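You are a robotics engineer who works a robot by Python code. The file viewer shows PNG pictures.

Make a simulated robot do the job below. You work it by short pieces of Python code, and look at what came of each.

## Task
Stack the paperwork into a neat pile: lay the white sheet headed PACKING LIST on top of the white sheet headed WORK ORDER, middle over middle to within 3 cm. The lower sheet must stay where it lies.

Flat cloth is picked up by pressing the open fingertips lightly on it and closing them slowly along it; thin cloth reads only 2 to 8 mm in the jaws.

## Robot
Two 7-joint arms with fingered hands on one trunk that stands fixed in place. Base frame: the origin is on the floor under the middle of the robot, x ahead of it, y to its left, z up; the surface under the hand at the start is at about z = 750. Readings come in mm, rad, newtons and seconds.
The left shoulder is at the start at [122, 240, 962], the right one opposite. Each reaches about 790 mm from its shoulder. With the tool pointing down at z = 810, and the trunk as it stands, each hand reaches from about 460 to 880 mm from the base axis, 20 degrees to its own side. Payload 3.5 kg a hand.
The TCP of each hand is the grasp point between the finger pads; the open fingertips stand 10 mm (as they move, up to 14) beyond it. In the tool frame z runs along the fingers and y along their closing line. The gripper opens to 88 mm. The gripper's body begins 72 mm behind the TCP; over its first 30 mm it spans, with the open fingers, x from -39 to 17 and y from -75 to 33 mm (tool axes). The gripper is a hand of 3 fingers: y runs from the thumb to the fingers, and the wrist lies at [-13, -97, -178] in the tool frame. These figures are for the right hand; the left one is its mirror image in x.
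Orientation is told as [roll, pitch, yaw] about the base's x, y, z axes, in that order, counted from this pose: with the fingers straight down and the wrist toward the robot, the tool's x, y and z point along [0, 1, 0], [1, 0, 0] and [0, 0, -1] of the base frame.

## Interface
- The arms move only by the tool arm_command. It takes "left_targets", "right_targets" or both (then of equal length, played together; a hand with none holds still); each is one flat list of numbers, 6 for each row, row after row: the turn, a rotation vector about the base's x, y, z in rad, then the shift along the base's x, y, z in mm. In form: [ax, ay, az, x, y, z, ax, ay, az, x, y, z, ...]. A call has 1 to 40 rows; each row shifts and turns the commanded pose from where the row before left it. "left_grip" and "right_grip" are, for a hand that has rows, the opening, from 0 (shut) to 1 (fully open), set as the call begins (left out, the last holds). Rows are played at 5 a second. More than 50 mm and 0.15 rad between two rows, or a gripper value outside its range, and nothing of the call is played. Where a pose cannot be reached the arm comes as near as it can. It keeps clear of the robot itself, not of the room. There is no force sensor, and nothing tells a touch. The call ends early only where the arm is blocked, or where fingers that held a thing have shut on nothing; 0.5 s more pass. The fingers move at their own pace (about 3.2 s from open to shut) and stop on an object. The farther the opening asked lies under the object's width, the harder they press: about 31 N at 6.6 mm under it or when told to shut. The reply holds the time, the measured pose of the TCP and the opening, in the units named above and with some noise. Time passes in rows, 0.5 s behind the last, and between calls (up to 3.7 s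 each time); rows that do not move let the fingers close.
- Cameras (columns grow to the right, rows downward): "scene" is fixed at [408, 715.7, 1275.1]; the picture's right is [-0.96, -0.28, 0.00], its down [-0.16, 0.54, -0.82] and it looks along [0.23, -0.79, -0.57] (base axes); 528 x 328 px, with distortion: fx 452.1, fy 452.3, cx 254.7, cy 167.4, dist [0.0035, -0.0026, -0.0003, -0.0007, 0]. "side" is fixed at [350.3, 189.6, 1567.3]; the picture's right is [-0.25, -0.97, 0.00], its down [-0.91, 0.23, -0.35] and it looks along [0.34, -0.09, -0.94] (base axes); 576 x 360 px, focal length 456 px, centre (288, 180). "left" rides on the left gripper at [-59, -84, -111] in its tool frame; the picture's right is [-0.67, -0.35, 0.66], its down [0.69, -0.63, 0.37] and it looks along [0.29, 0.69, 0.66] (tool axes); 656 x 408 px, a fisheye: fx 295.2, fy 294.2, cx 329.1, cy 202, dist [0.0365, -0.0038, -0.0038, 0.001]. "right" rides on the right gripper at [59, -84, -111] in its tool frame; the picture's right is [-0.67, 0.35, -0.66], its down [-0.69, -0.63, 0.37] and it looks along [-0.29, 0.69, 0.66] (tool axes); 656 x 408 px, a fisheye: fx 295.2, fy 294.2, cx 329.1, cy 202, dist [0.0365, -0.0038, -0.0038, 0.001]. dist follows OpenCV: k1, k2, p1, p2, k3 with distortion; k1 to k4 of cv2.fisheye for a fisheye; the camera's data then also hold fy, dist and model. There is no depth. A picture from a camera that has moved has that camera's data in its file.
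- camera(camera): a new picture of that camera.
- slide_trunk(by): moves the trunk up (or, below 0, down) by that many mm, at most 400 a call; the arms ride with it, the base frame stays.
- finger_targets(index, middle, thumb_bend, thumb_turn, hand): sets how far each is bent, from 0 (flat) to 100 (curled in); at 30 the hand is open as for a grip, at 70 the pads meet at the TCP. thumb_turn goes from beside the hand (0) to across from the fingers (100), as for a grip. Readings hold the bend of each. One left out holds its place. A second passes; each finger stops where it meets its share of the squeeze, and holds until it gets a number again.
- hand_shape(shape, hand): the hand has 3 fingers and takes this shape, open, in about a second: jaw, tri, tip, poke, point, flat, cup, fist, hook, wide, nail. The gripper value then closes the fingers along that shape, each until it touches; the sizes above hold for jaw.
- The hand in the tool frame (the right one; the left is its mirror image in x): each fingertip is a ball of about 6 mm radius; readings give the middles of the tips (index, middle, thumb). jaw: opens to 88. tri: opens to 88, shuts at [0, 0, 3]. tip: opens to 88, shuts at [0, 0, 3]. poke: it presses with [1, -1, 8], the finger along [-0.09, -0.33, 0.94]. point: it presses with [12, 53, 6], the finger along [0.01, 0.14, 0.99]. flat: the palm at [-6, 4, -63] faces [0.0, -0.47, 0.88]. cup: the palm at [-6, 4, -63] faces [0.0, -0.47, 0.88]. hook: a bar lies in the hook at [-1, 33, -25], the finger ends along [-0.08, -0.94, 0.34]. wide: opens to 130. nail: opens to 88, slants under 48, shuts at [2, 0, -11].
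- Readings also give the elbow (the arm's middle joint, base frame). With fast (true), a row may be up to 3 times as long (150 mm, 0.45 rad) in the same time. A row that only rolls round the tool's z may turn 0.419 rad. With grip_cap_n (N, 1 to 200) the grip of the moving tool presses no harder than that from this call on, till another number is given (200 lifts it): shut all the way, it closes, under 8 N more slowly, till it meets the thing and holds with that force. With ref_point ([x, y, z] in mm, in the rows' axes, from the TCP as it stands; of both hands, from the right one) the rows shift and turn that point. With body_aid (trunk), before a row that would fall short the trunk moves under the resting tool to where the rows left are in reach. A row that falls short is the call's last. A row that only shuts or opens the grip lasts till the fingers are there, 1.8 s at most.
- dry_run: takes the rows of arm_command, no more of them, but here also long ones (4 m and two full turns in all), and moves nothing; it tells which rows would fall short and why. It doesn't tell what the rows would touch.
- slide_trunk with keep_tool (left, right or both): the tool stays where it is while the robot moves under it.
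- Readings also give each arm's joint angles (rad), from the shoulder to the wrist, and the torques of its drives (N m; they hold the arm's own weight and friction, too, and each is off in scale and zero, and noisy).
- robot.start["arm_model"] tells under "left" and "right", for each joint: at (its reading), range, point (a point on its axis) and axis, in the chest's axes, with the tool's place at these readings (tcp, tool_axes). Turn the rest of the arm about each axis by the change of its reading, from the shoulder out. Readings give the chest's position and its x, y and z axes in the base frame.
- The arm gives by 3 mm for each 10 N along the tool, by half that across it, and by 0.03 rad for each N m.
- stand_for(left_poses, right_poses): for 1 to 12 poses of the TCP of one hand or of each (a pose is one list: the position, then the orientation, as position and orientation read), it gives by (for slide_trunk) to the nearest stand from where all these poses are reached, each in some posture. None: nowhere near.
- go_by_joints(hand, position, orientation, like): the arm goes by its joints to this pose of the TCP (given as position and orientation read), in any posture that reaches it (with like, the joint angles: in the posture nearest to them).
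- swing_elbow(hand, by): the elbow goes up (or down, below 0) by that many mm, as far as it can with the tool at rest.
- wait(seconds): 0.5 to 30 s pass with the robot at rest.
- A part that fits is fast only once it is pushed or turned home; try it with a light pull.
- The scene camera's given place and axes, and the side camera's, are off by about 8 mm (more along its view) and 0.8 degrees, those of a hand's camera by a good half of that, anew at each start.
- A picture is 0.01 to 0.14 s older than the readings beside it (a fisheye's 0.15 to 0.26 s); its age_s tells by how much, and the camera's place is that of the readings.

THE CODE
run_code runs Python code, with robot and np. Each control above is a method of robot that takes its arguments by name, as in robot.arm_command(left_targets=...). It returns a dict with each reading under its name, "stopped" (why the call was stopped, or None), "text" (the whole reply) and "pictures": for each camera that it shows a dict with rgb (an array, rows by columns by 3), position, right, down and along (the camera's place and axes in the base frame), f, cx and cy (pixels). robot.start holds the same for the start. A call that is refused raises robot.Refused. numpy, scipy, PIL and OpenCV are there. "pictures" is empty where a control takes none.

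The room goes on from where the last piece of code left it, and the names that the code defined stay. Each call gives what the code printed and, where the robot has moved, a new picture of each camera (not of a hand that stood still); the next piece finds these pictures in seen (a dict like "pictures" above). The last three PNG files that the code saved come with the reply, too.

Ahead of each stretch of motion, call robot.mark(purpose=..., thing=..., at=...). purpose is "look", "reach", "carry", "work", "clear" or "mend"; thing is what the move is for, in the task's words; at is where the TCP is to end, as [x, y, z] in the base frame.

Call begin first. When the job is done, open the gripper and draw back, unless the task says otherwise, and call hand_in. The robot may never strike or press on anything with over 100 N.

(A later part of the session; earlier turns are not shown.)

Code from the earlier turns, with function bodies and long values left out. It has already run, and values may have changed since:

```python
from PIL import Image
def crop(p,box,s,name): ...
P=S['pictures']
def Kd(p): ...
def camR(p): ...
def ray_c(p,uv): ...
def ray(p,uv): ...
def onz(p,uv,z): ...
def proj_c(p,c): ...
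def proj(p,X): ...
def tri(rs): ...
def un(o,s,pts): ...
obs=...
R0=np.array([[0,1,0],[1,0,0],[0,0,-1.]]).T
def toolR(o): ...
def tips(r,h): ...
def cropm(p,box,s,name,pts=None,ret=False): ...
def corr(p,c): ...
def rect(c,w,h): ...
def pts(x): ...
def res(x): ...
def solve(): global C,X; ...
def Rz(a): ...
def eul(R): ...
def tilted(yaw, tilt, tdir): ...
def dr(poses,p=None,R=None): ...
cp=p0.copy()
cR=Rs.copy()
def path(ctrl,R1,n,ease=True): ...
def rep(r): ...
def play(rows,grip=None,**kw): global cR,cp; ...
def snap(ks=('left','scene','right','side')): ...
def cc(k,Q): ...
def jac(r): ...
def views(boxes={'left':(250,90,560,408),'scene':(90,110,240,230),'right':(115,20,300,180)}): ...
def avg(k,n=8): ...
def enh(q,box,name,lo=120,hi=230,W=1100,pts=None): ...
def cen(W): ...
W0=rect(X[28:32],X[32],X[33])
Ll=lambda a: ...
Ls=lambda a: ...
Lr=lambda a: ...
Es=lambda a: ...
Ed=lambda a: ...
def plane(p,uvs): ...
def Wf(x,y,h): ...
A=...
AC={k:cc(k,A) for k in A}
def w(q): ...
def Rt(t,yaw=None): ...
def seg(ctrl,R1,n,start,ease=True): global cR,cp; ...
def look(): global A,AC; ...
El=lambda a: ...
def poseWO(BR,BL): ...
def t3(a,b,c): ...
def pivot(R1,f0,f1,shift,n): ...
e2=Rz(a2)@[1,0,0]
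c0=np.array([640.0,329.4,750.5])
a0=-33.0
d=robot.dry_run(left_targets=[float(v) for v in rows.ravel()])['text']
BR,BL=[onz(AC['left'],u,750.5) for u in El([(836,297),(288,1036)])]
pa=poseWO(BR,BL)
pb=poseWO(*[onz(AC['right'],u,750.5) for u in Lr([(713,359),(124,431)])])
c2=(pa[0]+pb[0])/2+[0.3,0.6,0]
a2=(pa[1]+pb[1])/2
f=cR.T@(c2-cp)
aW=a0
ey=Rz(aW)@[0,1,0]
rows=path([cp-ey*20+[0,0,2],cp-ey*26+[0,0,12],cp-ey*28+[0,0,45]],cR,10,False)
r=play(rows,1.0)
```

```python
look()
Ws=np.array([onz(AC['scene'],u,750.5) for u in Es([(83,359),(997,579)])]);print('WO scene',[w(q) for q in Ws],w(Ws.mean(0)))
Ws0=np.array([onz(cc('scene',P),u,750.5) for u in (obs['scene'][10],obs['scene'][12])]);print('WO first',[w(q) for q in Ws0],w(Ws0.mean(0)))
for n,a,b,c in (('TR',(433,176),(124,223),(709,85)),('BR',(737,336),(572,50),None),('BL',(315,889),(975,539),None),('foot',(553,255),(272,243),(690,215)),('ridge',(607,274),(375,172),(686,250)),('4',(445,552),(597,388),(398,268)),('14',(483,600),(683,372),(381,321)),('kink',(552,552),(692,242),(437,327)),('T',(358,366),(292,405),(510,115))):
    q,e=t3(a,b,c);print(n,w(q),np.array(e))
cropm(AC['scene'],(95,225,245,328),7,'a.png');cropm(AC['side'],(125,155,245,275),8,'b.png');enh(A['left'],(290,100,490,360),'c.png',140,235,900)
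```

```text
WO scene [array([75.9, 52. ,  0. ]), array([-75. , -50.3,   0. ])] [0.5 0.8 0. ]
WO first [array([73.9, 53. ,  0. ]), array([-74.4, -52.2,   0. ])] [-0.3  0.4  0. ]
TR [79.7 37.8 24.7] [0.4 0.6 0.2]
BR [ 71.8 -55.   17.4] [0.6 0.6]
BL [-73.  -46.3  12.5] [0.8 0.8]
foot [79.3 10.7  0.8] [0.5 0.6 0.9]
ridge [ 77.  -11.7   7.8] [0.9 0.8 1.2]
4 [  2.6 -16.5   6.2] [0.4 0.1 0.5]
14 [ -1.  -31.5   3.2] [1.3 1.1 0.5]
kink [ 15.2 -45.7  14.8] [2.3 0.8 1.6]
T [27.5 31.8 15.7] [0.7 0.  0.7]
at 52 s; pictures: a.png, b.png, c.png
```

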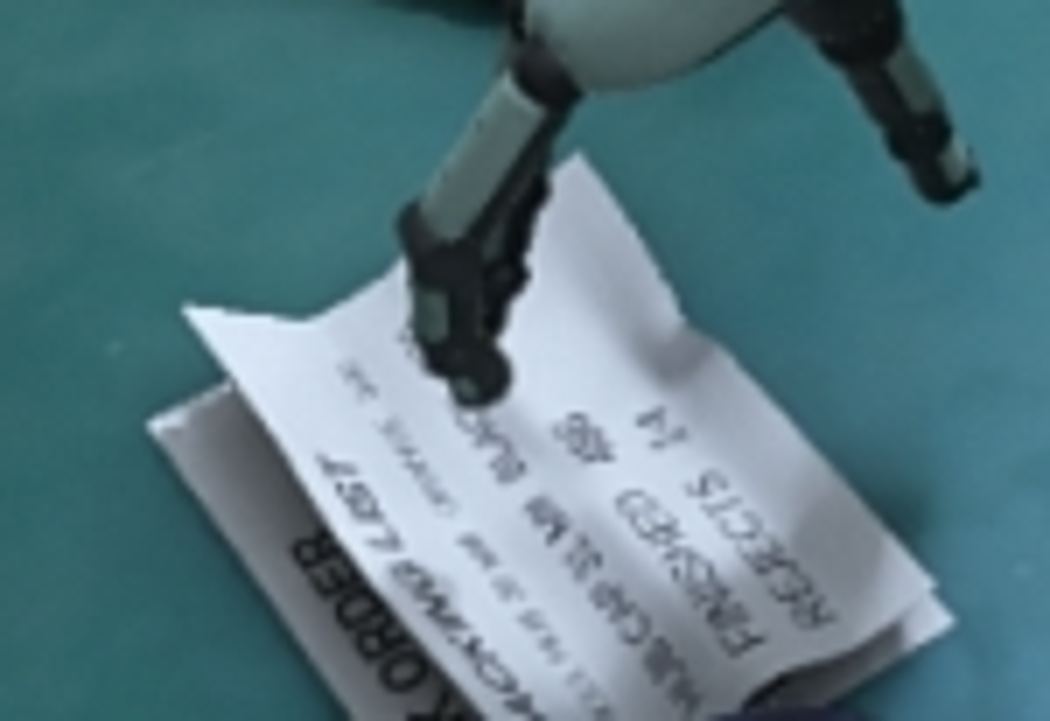

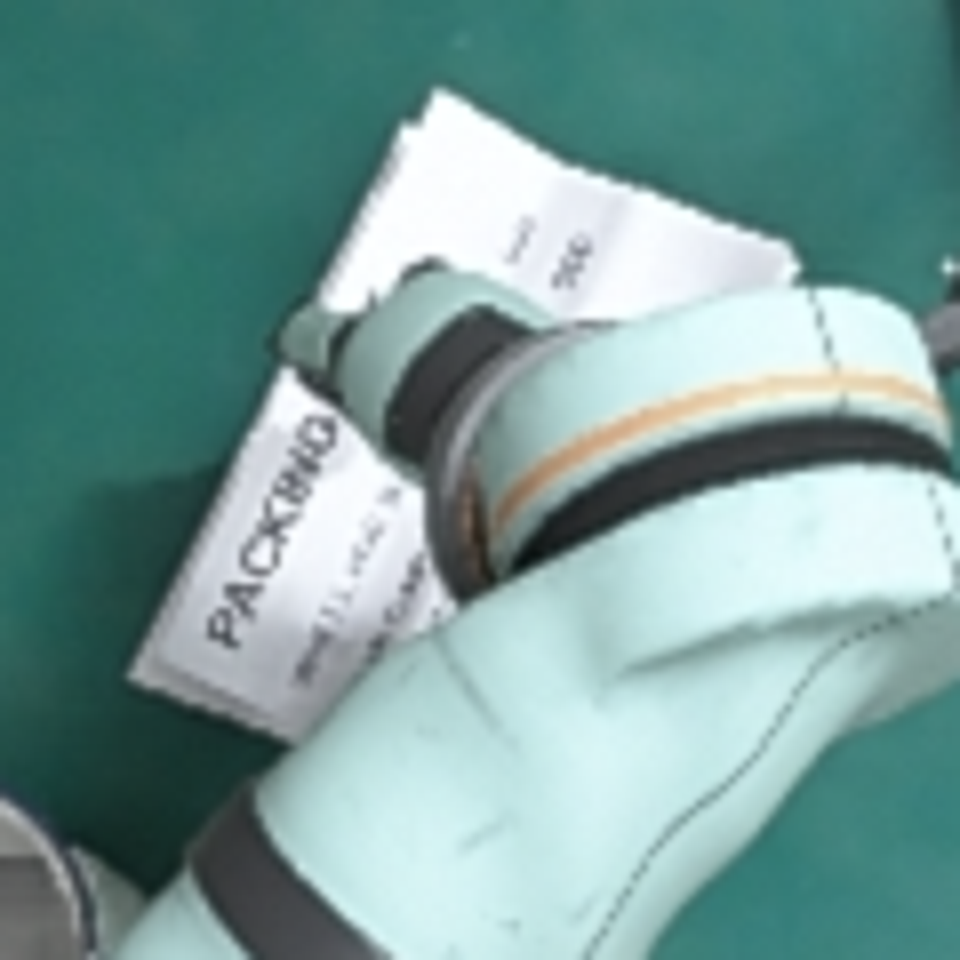

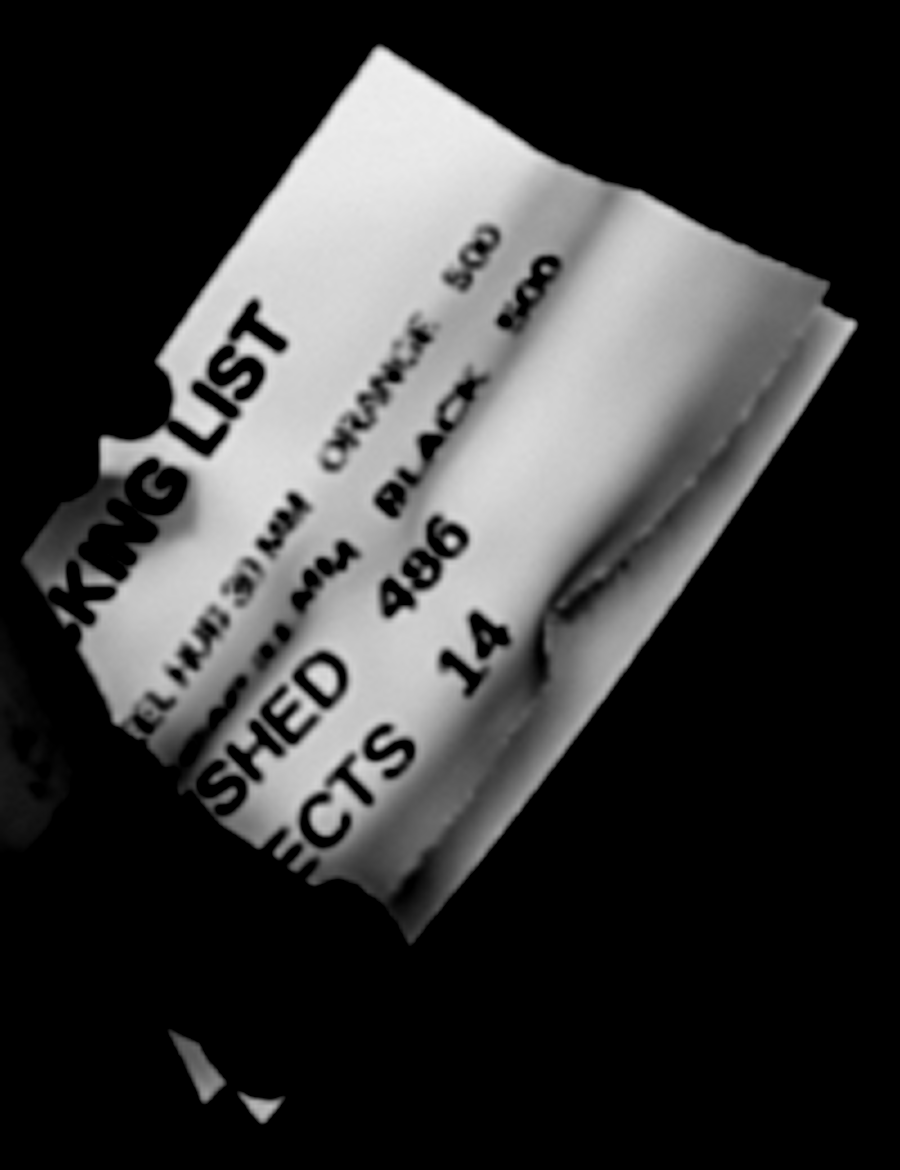

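```python
robot.mark(purpose='clear',thing='white sheet headed PACKING LIST',at=[490,310,950])
rows=path([cp+[-10,-5,90],[490,310,950]],Rz(15)@R0,9)
d=robot.dry_run(left_targets=[float(v) for v in rows.ravel()])['text'];print(d)
if 'every row' in d:
    r=play(rows,1.0);snap();look()
    cropm(AC['scene'],(95,225,245,328),7,'a.png',W0);cropm(AC['side'],(125,155,245,275),8,'b.png',W0)
    df=np.abs(A['side']['rgbf']-P['side']['rgb']).max(2)
    Image.fromarray(np.clip(df*3,0,255).astype('uint8')).resize((1152,720)).save('c.png')
```

```text
every row is in reach
left fingertips at the last pose, as now bent (base frame): [[536.0, 317.0, 949.0], [535.0, 333.0, 949.0], [441.0, 297.0, 951.0]]
t 54.1 stop None cmd [490. 310. 950.] pos [489.9, 309.7, 952.1] [0.0, -0.003, 0.263] gap 82.4 [32.0, 30.0, 33.0, 97.0]
  tips [[-5.1, 47.1, 2.9], [10.1, 49.7, 3.2], [-0.3, -49.9, 0.6]] z [949.34 949.05 951.35] tq [6.58, 8.39, 4.3, -1.33, -0.28, -0.12, 0.0]
at 54 s; pictures: scene, left, side, a.png, b.png, c.png
```

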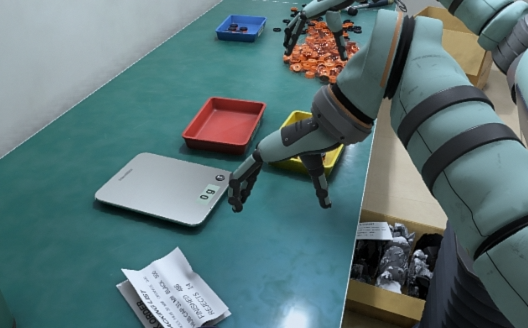

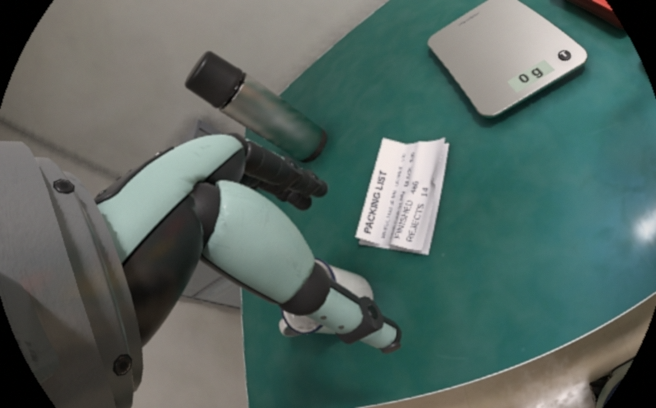

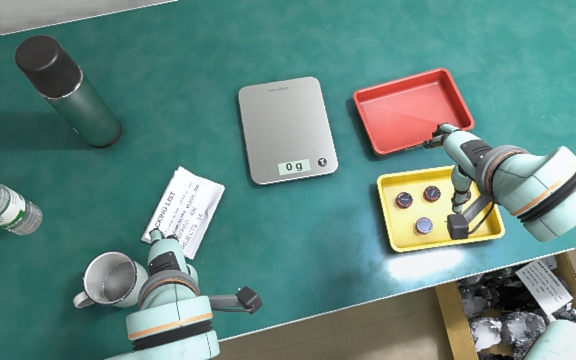

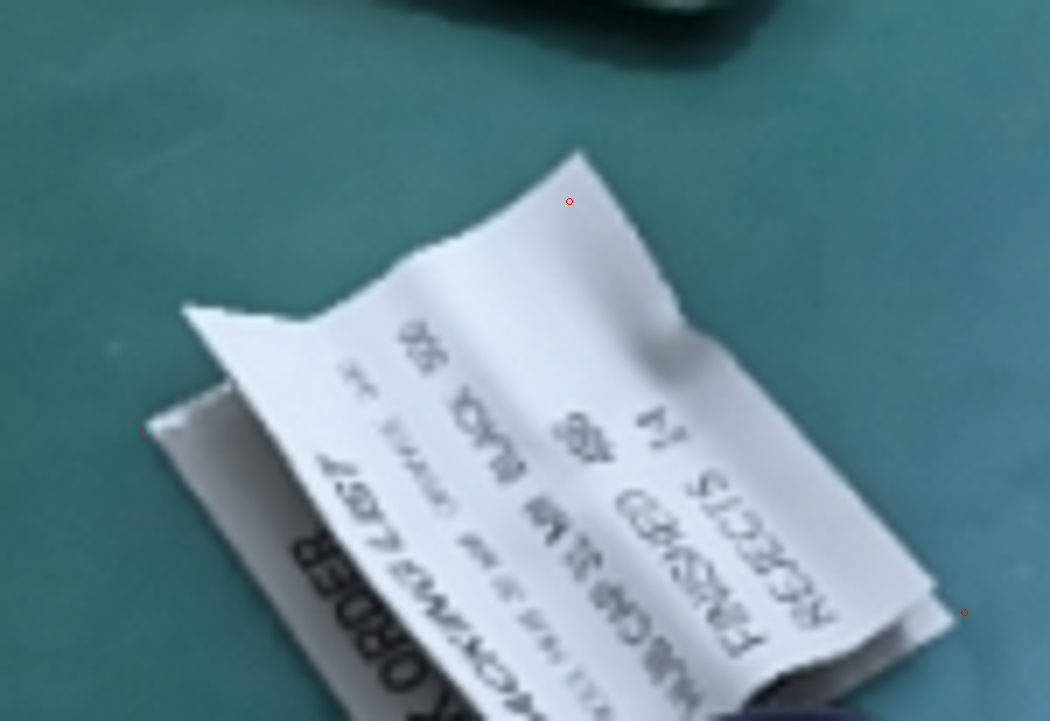

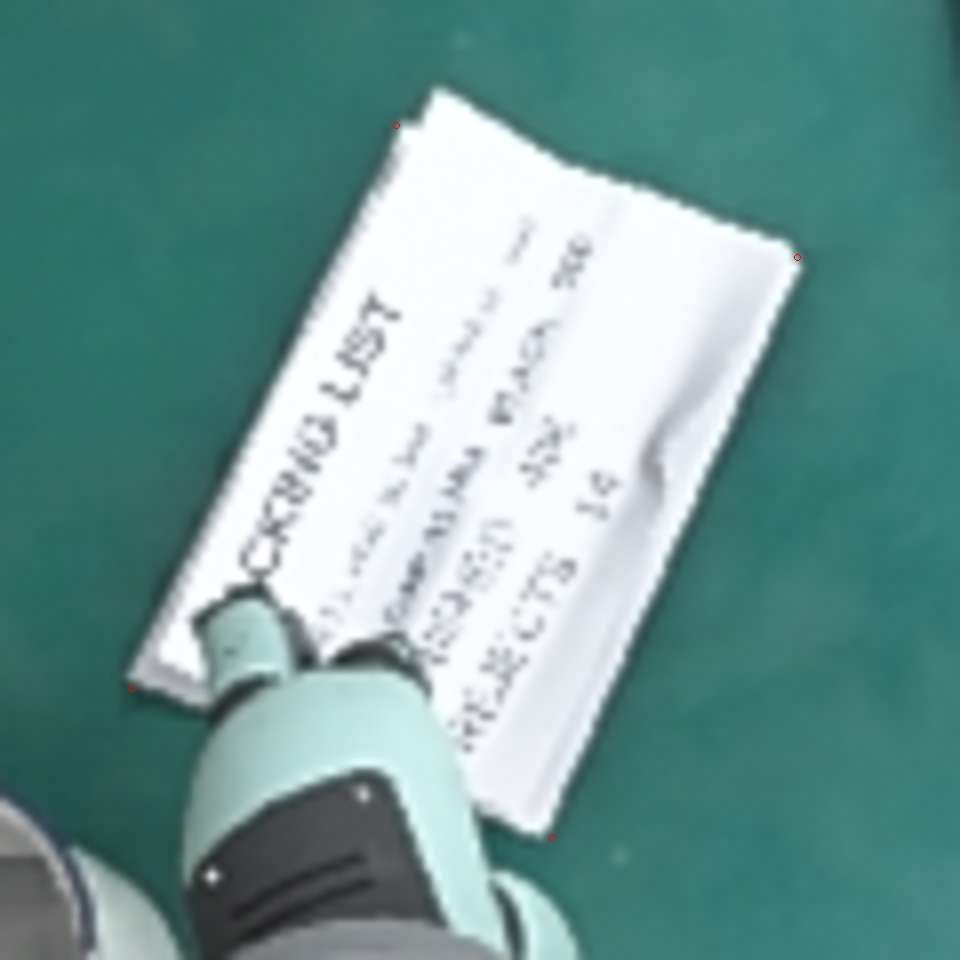

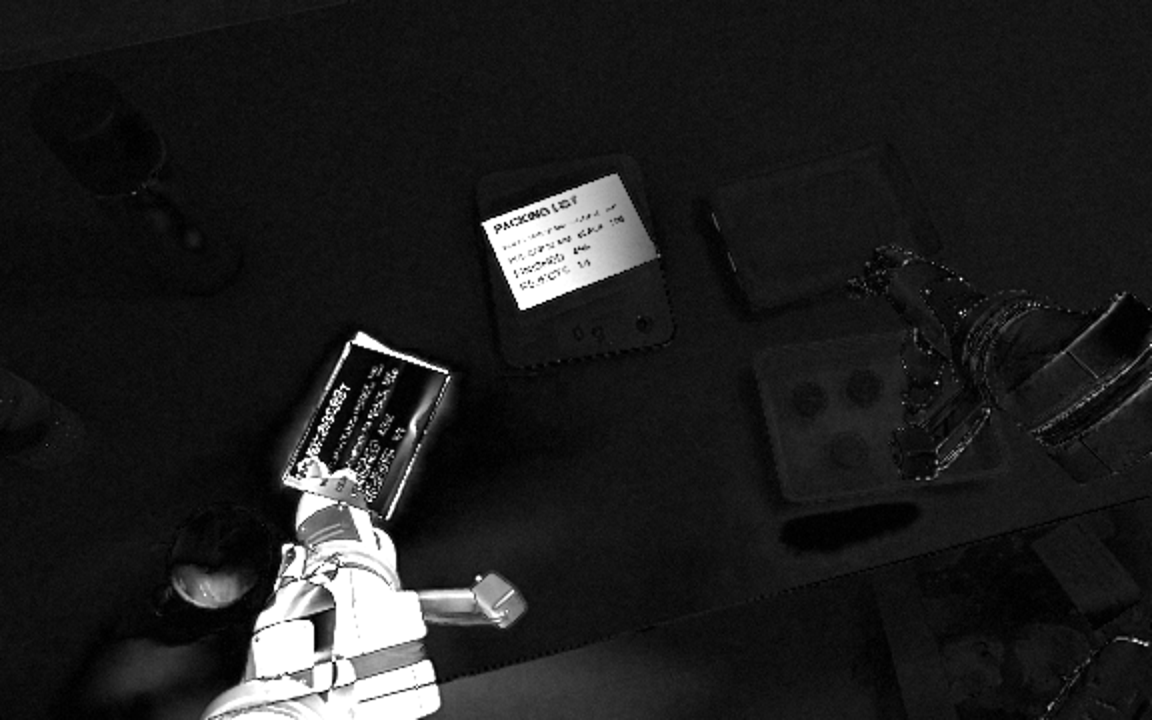

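Request:
hand_in()

```text
Handed in.
```

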